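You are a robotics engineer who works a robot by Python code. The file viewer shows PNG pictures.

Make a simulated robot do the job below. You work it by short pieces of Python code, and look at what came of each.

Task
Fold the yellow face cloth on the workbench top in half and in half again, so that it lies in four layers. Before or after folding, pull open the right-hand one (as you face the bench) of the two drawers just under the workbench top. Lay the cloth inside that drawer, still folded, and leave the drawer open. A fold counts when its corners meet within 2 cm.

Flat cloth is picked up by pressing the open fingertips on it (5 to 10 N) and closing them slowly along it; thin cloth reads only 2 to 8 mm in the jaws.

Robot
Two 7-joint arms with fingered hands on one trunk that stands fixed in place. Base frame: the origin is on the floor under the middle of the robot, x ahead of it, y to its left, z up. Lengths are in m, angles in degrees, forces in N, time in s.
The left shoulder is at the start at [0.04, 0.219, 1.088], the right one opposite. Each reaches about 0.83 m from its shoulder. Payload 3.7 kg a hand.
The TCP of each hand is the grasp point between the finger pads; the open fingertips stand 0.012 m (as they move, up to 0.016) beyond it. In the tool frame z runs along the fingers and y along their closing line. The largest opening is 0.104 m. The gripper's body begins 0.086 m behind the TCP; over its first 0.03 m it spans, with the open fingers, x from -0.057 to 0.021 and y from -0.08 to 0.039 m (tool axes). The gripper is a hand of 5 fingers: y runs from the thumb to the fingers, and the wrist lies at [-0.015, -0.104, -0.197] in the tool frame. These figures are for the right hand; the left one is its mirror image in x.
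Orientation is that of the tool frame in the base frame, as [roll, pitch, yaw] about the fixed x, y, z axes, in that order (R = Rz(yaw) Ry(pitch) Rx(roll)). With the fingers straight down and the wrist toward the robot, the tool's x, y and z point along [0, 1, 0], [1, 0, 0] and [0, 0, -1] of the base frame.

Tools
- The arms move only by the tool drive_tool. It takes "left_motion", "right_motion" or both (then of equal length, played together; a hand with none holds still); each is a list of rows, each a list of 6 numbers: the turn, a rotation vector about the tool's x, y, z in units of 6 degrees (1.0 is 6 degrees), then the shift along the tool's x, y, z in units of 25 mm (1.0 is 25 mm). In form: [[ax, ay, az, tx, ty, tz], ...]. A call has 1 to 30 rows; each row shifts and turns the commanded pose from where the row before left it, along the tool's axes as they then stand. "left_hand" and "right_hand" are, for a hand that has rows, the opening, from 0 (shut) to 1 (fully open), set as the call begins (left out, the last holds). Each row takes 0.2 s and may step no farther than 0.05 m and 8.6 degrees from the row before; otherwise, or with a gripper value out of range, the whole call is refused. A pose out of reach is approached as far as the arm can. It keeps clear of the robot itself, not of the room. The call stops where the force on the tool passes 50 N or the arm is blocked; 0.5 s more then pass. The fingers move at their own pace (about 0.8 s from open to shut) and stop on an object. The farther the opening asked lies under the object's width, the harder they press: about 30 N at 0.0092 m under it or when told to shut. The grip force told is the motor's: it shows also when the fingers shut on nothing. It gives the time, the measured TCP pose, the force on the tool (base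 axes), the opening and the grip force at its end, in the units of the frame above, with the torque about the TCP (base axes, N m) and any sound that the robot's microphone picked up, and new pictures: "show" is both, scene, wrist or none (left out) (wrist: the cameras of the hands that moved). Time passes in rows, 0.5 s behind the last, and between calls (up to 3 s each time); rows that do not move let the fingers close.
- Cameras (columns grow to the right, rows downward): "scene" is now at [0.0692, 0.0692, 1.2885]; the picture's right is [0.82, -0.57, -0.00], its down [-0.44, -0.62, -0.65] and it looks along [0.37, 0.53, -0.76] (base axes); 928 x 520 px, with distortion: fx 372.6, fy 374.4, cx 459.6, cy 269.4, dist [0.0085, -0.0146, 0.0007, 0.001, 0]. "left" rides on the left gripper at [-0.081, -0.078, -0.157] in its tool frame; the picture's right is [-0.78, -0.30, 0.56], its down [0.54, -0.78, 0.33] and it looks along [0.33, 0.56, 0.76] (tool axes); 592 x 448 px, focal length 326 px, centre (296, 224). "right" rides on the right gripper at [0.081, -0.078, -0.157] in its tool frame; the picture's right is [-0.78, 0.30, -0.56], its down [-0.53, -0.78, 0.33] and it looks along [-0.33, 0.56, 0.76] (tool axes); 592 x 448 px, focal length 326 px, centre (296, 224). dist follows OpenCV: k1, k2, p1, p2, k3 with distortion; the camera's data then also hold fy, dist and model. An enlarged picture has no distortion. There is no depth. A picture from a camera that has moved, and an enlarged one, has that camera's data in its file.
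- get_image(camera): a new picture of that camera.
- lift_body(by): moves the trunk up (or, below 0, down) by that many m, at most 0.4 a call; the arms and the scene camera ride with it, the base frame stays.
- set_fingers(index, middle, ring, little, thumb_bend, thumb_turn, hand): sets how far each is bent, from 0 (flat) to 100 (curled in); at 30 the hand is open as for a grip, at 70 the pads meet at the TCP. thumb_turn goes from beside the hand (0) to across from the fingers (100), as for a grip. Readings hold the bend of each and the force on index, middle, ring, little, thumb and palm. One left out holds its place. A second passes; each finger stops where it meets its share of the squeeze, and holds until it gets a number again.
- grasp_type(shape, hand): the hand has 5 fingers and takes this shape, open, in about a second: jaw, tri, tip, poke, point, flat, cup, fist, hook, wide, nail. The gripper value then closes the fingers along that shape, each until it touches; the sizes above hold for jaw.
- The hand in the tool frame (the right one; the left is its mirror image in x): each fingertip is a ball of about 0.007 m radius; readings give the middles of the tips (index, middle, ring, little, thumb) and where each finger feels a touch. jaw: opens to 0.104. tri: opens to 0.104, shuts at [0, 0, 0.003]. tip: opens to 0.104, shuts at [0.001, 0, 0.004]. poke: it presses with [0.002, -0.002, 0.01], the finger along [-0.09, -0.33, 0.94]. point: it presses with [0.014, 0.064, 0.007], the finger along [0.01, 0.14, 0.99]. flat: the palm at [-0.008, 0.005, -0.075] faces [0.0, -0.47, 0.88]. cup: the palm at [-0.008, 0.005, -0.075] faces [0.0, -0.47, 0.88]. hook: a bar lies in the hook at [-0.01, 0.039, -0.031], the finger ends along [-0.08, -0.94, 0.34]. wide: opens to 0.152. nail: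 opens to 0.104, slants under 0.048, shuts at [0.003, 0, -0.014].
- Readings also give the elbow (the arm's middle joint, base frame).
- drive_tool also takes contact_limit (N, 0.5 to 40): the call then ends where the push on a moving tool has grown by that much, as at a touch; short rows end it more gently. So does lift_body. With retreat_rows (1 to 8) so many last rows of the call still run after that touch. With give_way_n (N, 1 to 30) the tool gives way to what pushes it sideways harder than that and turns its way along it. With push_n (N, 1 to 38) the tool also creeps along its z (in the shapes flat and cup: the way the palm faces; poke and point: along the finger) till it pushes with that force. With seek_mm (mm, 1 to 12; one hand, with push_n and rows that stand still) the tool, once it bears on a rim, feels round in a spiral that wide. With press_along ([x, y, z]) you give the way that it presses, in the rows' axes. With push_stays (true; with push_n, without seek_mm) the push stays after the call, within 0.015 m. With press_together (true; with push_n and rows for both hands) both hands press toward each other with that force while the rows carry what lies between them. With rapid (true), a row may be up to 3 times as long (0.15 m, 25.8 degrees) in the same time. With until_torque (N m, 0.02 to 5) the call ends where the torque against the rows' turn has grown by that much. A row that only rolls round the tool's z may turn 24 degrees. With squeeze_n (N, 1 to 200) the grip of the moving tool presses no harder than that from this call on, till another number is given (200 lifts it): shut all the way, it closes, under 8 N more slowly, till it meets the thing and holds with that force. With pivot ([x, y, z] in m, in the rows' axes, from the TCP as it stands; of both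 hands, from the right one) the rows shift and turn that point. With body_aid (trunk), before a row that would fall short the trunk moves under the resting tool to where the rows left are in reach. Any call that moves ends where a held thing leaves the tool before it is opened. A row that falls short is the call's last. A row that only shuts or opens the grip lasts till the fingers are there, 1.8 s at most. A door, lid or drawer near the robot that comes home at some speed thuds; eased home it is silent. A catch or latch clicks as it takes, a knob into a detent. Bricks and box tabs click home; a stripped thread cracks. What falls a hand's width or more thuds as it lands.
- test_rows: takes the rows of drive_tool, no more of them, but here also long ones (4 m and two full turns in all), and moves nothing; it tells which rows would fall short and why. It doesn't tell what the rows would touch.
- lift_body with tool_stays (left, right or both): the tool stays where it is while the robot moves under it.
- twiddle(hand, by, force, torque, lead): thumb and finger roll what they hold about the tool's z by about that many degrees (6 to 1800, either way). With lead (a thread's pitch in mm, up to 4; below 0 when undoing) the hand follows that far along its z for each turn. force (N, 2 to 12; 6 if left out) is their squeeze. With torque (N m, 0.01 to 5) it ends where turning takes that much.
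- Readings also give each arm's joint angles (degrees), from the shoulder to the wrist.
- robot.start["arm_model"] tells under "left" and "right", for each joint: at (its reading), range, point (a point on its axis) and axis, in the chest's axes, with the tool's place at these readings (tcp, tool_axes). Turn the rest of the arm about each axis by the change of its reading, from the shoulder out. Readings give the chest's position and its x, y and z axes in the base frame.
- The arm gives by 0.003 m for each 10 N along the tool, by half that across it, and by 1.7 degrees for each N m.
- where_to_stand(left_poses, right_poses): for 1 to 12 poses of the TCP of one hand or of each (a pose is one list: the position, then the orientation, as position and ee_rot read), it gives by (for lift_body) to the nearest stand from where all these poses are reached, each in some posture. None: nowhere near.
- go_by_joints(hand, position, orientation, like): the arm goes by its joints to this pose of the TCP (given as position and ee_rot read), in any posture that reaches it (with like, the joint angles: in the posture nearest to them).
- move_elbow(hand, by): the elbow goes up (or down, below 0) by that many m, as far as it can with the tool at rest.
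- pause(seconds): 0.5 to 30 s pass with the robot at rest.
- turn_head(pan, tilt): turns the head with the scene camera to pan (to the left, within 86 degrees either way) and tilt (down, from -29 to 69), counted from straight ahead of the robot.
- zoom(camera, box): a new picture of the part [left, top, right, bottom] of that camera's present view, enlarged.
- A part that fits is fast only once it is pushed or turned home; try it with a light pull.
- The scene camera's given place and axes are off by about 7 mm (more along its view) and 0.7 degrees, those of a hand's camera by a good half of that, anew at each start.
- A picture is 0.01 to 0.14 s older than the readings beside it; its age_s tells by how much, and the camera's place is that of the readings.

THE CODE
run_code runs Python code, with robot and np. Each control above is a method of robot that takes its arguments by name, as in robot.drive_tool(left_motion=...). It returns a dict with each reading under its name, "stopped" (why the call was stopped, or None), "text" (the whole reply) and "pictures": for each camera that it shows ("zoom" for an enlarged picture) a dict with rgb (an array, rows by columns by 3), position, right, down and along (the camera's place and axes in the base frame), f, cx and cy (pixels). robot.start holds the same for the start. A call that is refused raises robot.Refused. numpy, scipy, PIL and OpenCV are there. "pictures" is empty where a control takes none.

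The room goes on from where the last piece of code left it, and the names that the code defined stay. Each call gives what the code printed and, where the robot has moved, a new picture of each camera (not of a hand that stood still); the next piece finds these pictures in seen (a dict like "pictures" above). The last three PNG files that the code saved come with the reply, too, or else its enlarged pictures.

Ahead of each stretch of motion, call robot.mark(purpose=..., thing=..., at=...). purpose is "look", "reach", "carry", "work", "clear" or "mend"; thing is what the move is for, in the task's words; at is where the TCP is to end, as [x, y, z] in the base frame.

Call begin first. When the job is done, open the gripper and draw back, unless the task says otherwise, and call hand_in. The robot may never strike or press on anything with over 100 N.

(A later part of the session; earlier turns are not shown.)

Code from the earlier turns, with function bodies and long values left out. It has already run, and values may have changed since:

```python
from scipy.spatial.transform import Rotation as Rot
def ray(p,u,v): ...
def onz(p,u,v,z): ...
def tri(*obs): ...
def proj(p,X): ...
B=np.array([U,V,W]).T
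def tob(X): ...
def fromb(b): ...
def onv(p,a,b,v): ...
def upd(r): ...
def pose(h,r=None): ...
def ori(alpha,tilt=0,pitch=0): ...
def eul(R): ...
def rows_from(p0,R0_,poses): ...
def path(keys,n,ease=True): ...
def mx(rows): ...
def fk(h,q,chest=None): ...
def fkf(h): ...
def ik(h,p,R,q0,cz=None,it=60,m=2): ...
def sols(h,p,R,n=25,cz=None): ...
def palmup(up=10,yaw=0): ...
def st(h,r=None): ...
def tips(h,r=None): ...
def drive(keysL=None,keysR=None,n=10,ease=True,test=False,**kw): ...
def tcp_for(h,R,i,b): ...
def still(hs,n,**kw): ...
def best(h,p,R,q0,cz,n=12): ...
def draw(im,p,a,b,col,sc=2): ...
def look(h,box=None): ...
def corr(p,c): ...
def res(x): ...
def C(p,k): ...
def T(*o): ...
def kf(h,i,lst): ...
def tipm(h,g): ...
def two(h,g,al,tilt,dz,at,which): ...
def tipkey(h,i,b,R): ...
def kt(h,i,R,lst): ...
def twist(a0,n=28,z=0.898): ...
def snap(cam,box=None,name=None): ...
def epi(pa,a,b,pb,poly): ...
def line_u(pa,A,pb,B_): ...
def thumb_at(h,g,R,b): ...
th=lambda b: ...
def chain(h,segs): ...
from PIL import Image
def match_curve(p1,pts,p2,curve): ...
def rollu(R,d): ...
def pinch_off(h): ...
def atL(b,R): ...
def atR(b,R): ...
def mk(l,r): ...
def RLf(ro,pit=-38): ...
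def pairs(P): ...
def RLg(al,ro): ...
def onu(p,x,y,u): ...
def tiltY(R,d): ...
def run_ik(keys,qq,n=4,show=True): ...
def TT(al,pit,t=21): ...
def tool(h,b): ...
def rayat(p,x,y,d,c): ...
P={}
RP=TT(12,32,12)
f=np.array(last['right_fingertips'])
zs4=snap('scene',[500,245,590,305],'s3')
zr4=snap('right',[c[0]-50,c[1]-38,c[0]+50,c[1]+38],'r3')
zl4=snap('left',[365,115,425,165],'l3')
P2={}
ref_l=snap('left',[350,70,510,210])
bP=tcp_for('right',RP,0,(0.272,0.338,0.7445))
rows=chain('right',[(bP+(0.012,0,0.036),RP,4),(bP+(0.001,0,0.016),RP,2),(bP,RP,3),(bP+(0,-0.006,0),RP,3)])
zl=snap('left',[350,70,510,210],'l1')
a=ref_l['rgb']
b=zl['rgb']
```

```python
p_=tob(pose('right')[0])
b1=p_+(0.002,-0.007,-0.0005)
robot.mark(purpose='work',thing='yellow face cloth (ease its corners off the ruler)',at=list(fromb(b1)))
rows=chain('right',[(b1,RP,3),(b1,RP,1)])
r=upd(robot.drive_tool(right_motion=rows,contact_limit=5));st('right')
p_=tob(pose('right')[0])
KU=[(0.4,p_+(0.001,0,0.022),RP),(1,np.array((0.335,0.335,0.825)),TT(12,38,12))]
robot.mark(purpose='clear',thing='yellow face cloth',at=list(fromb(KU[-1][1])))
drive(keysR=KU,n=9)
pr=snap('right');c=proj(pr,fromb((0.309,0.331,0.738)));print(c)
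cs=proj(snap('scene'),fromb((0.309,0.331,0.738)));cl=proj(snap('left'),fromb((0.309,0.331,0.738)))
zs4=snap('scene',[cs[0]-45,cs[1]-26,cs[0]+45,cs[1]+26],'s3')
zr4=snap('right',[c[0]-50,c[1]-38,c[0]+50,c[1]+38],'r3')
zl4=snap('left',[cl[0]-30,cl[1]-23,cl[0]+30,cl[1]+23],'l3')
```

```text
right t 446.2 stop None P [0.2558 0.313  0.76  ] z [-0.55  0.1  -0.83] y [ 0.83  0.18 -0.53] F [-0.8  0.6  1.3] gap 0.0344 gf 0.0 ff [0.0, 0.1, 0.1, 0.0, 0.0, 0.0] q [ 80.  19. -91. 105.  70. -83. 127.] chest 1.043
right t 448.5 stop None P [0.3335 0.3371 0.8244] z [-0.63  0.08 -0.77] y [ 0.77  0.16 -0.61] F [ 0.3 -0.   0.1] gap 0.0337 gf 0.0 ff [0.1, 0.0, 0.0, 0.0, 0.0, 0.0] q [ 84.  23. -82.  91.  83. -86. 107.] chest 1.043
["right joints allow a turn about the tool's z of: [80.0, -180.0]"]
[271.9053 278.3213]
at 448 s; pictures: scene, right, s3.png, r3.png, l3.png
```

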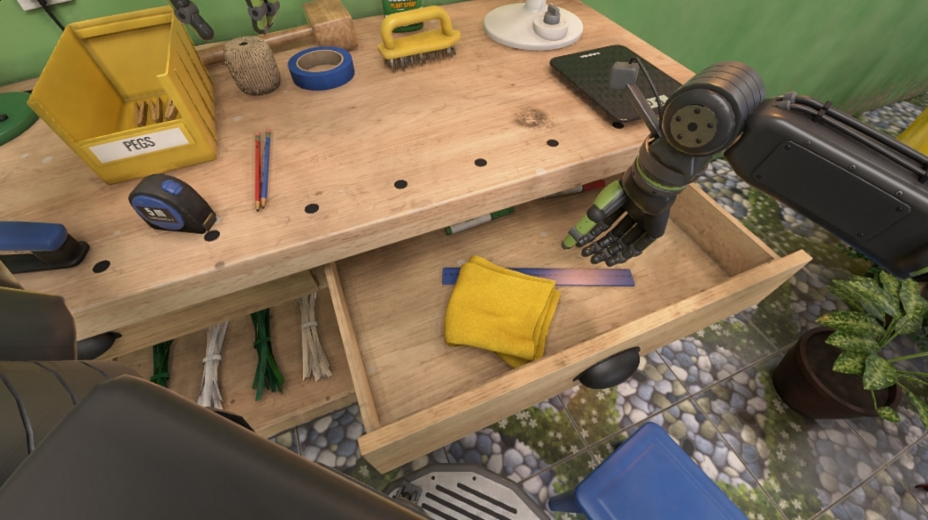

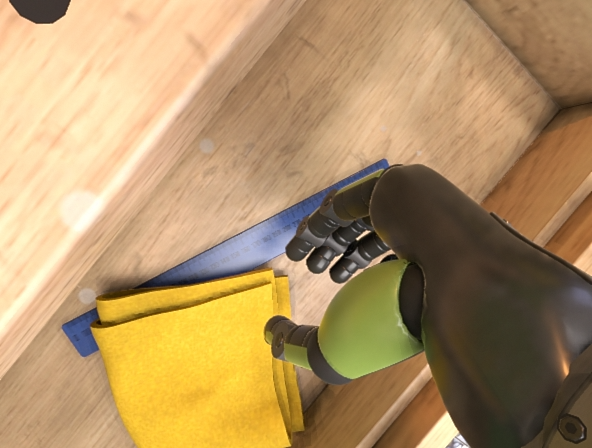

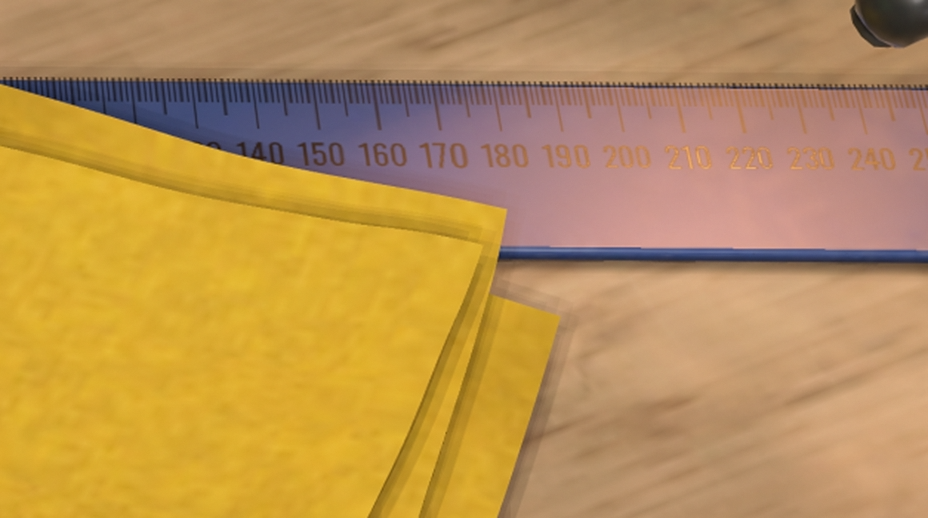

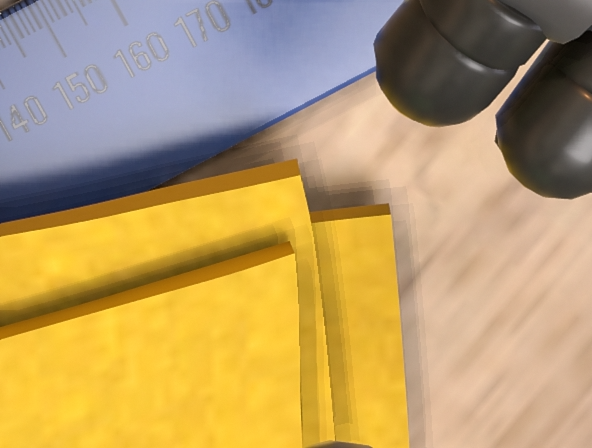

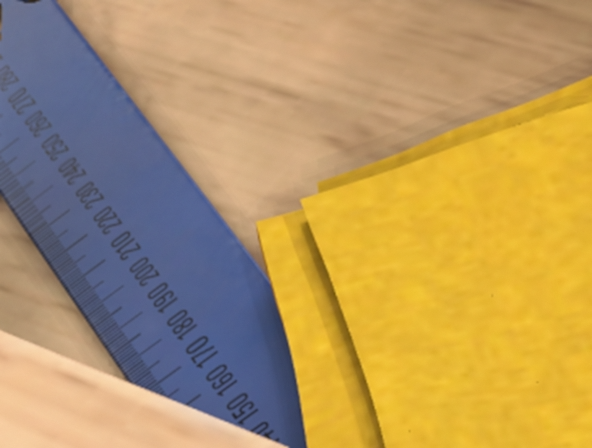

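```python
P3={}
for k_,a,b,c in (('Ba',(481,243),(294,254),(301,199)),('Ta',(507,210),(301,175),(259,223)),('Tb',(560,317),(390,214),(318,180))):
    X,e=T((zs4,*a),(zr4,*b),(zl4,*c));P3[k_]=X;print(k_,X,e)
pairs(P3)
# where Bb would be if it rode along, and whether that point is hidden
Bb=P3['Tb']+Rot.from_euler('z',-5,degrees=True).apply(P['Bb']-P['Tb'])
print(Bb,proj(zr4,fromb(Bb)),proj(zr4,fromb(Bb-(0,0,0.004))),proj(zs4,fromb(Bb)),proj(zl4,fromb(Bb)))
zs=snap('scene',[420,240,600,380],'s1')
zl=snap('left',[350,70,510,210],'l1')
zr=snap('right',[70,240,350,448],'r1')
```

```text
Ba [0.3075 0.3292 0.7446] [0.0017, 0.001, 0.0013]
Ta [0.3162 0.3348 0.7409] [0.002, 0.0011, 0.0014]
Tb [0.3181 0.3187 0.7326] [0.0017, 0.0013, 0.0012]
Ba [0.3075 0.3292 0.7446]
Ta [0.3162 0.3348 0.7409]
Tb [0.3181 0.3187 0.7326]
Ba-Ta 1.0/1.1, Ba-Tb 1.5/1.9, Ta-Tb 1.6/1.8
[0.3096 0.332  0.7296] [290.7475 199.6668] [289.4534 191.9244] [453.6714 282.6066] [307.5203 252.4478]
at 448 s; pictures: s1.png, l1.png, r1.png
```

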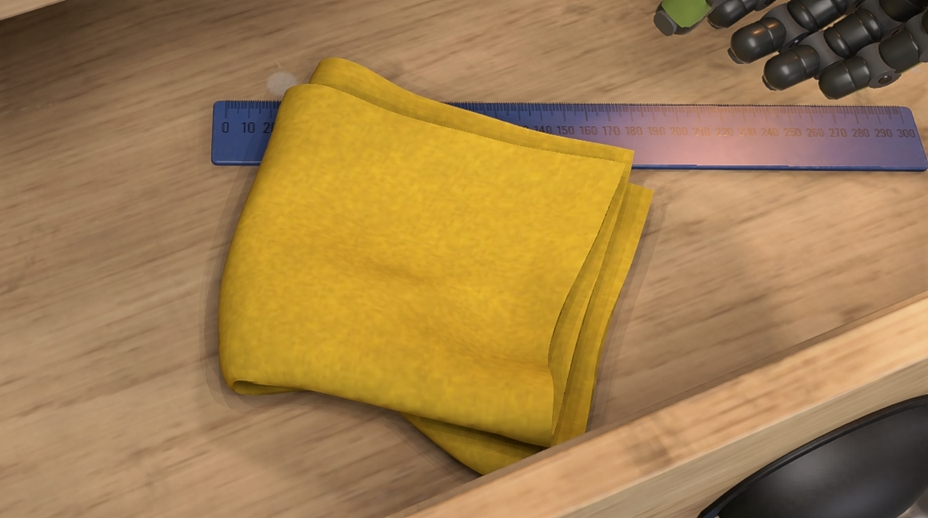

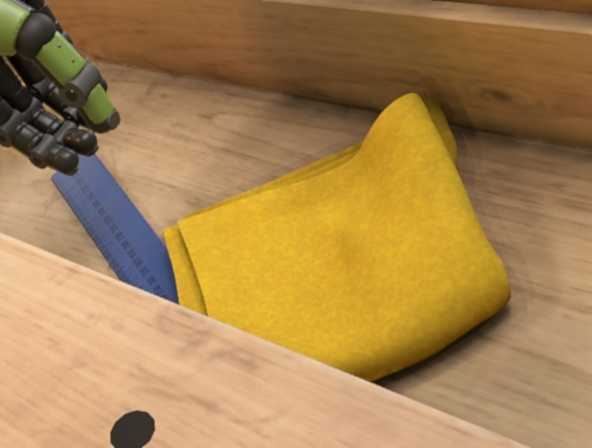

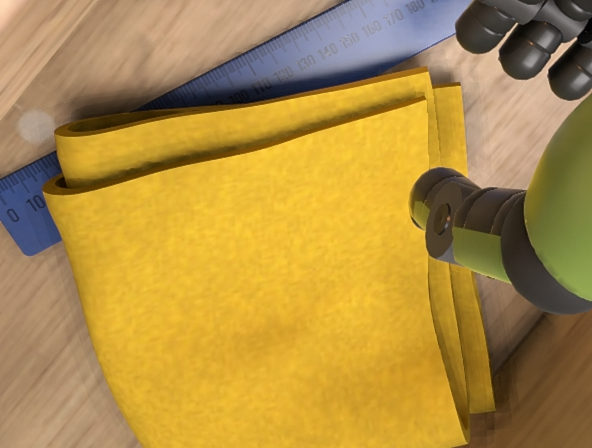

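```python
pL,QL=pose('left')
KR=[(1,(0.43,0.315,0.915),TT(14,46,10))]
KL=[(1,tob(pL)+np.array((-0.03,-0.05,0.03)),QL)]
drive(keysL=KL,keysR=KR,n=9,test=True)
```

```text
every row is in reach
left fingertips at the last pose, as now bent (base frame): [[0.363, 0.368, 1.089], [0.379, 0.374, 1.089], [0.395, 0.38, 1.093], [0.409, 0.385, 1.105], [0.346, 0.431, 1.081]]
right fingertips at the last pose, as now bent (base frame): [[0.543, -0.084, 0.895], [0.533, -0.098, 0.892], [0.525, -0.112, 0.893], [0.523, -0.132, 0.898], [0.51, -0.072, 0.931]]
at 448 s; pictures: scene
```

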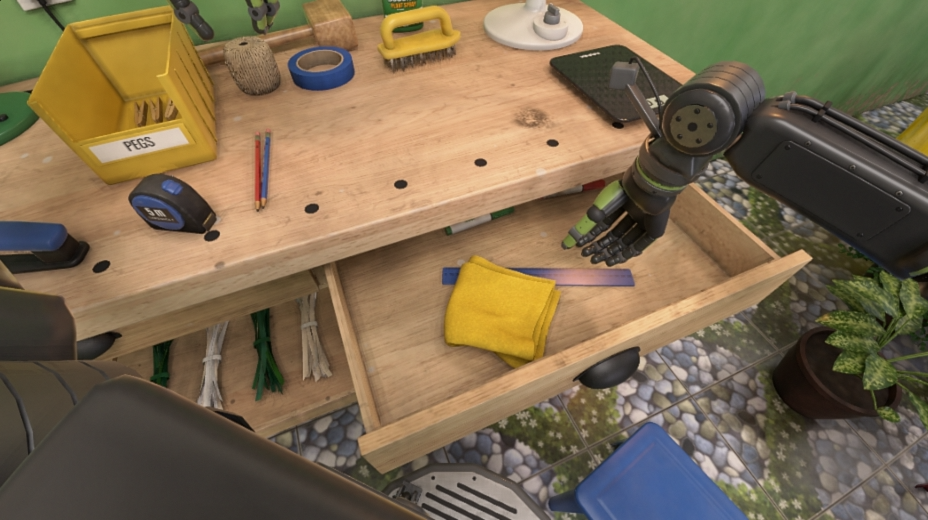

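```python
robot.mark(purpose='clear',thing='yellow face cloth',at=list(fromb(KR[-1][1])))
drive(keysL=KL,keysR=KR,n=9,left_hand=1,right_hand=1)
pr=snap('right');c=proj(pr,fromb((0.311,0.328,0.736)));print(c)
zr5=snap('right',[c[0]-40,c[1]-30,c[0]+40,c[1]+30],'r3')
zs=snap('scene',[330,150,830,480],'s1')
```

```text
left t 450.6 stop None P [-0.0296  0.5355  1.0886] z [ 0.13 -0.06 -0.99] y [ 0.9  -0.42  0.14] F [0.1 0.1 0.1] gap 0.0991 gf 0.0 ff [0.0, 0.0, 0.0, 0.0, 0.0, 0.0] q [ 122.   80.  -81.   84.  133. -104.  -44.] chest 1.0344
right t 450.6 stop None P [0.4311 0.3137 0.9153] z [-0.73 -0.   -0.69] y [ 0.67  0.17 -0.72] F [ 0.6  0.1 -0.1] gap 0.0965 gf 0.1 ff [0.0, 0.0, 0.0, 0.0, 0.0, 0.0] q [  92.   25.  -74.   68.   96. -100.   82.] chest 1.0344
["left joints allow a turn about the tool's z of: [30.0, -110.0]", "right joints allow a turn about the tool's z of: [40.0, -130.0]"]
[205.468  279.8391]
at 452 s; pictures: scene, right, left, r3.png, s1.png
```

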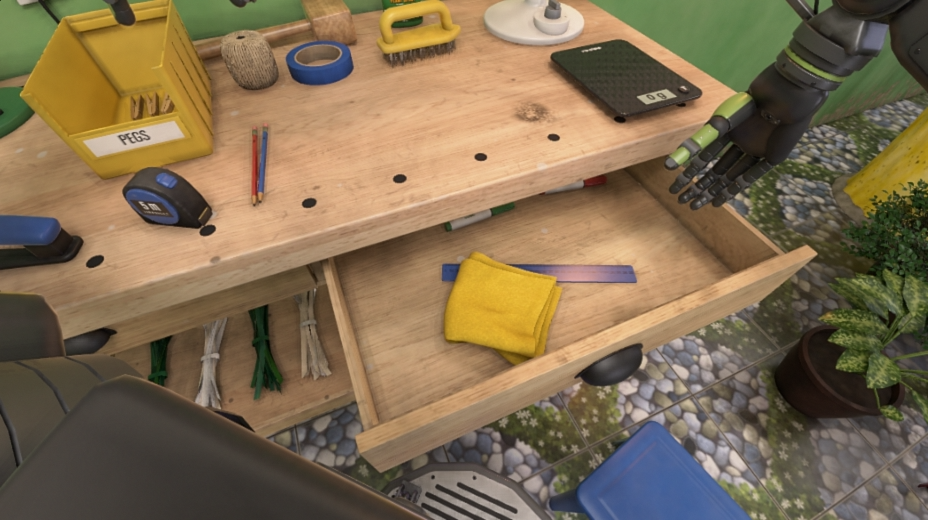

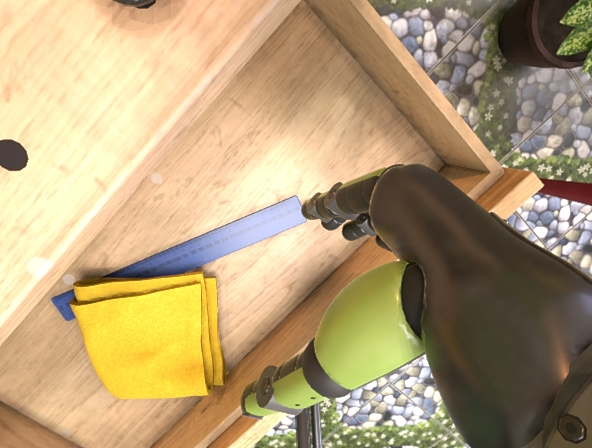

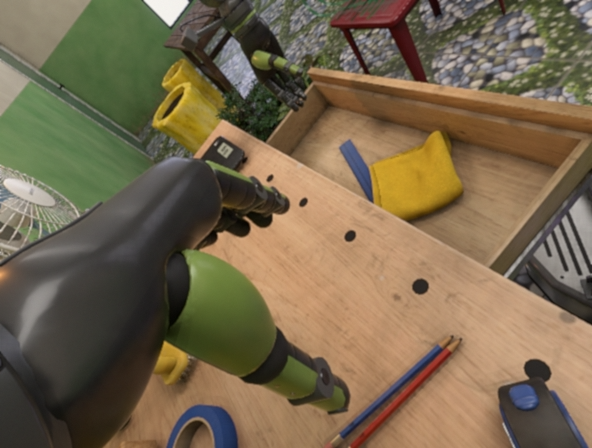

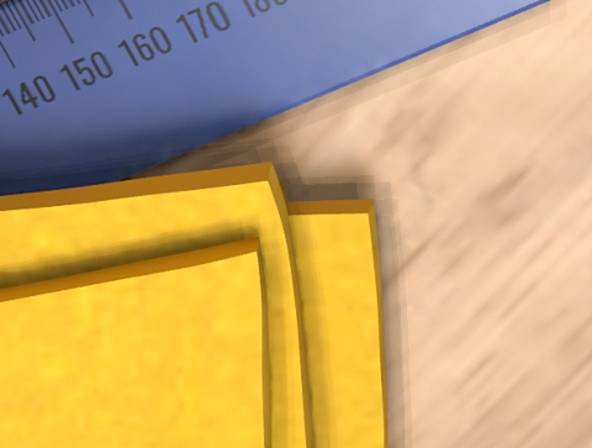

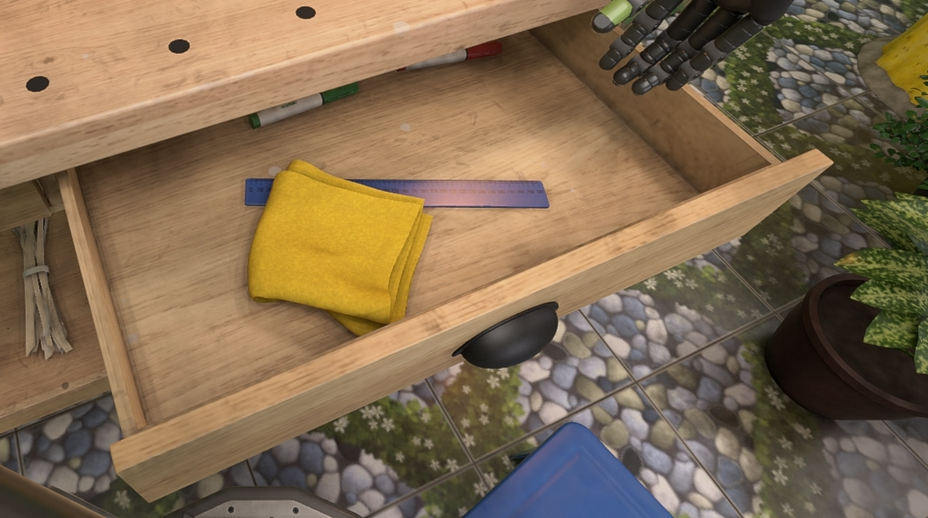

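```python
print(proj(zr5,fromb(Bb)),proj(zr5,fromb(Bb-(0,0,0.004))))
zr6=snap('right',[170,345,260,415],'r3')
zl6=snap('left',[410,115,475,165],'l3')
Image.fromarray(robot.start['pictures']['scene']['rgb']).save('s0.png')
```

```text
[268.7813 194.4612] [273.9677 183.902 ]
at 454 s; pictures: r3.png, l3.png, s0.png
```

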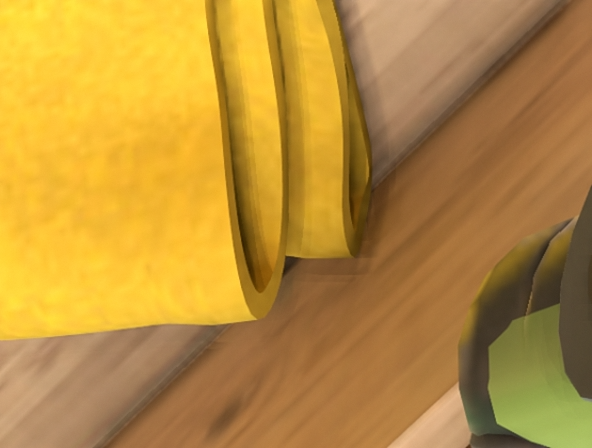

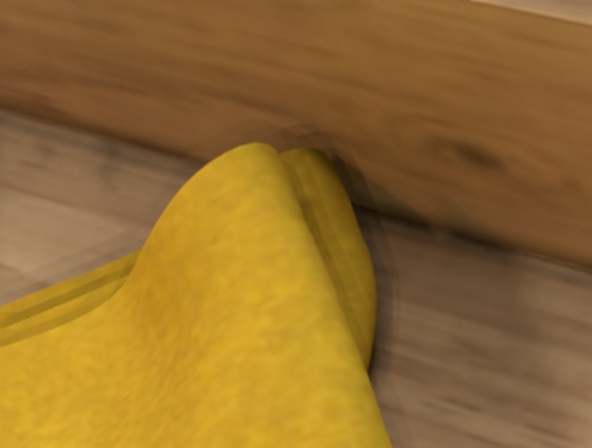

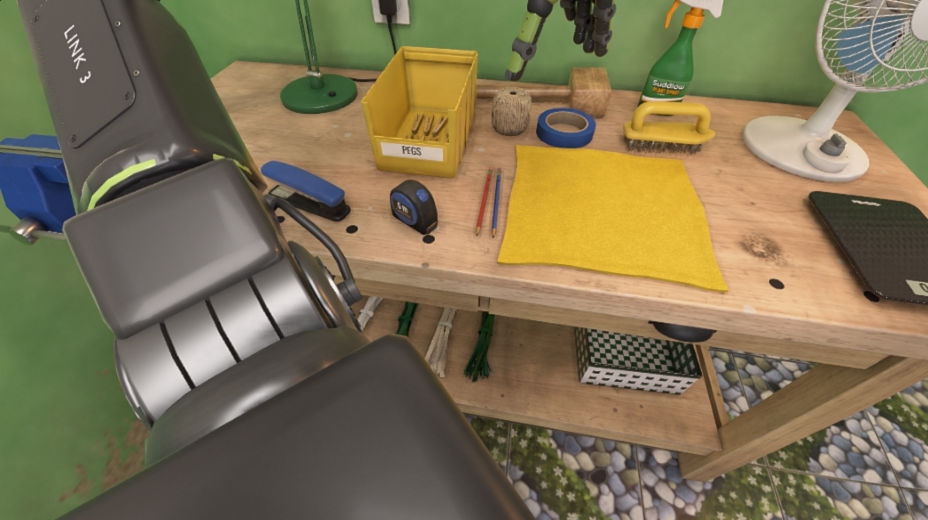

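```python
XA=T((zr6,260,318),(zl6,268,148))[0];XB=T((zr6,354,255),(zl6,316,153))[0]
print(XA,XB,np.linalg.norm((XA-XB)[:2]),np.linalg.norm(XA-XB))
s0=C(robot.start['pictures']['scene'],'s');s1=snap('scene')
for nm,a,b in (('red tip',(476,236),(254,205)),('red end',(490,170),(255,129)),('blue tip',(493,238),(260,202)),('blue end',(499,169),(266,126)),('tape ring',(566,120),(320,54)),('twine',(511,93),(243,38))):
    z=0.884 if 'tip' in nm or 'end' in nm else (0.905 if 'tape' in nm else 0.945)
    A=tob(onz(s0,*a,z));B_=tob(onz(s1,*b,z));print(nm,A.round(3),B_.round(3),round(100*np.linalg.norm(A-B_),1))
```

```text
[0.2131 0.2319 0.7602] [0.2189 0.2182 0.7393] 0.014950434503899561 0.025693407082312308
red tip [-0.04   0.498  0.884] [-0.053  0.501  0.884] 1.3
red end [-0.04   0.666  0.884] [-0.038  0.669  0.884] 0.4
blue tip [-0.015  0.498  0.884] [-0.046  0.504  0.884] 3.1
blue end [-0.025  0.672  0.884] [-0.022  0.671  0.884] 0.3
tape ring [0.089 0.827 0.905] [0.094 0.823 0.905] 0.6
twine [-0.024  0.835  0.945] [-0.018  0.834  0.945] 0.7
at 456 s; pictures: none, as the robot has not moved
```

Request:
hand_in()

```text
Handed in.
```

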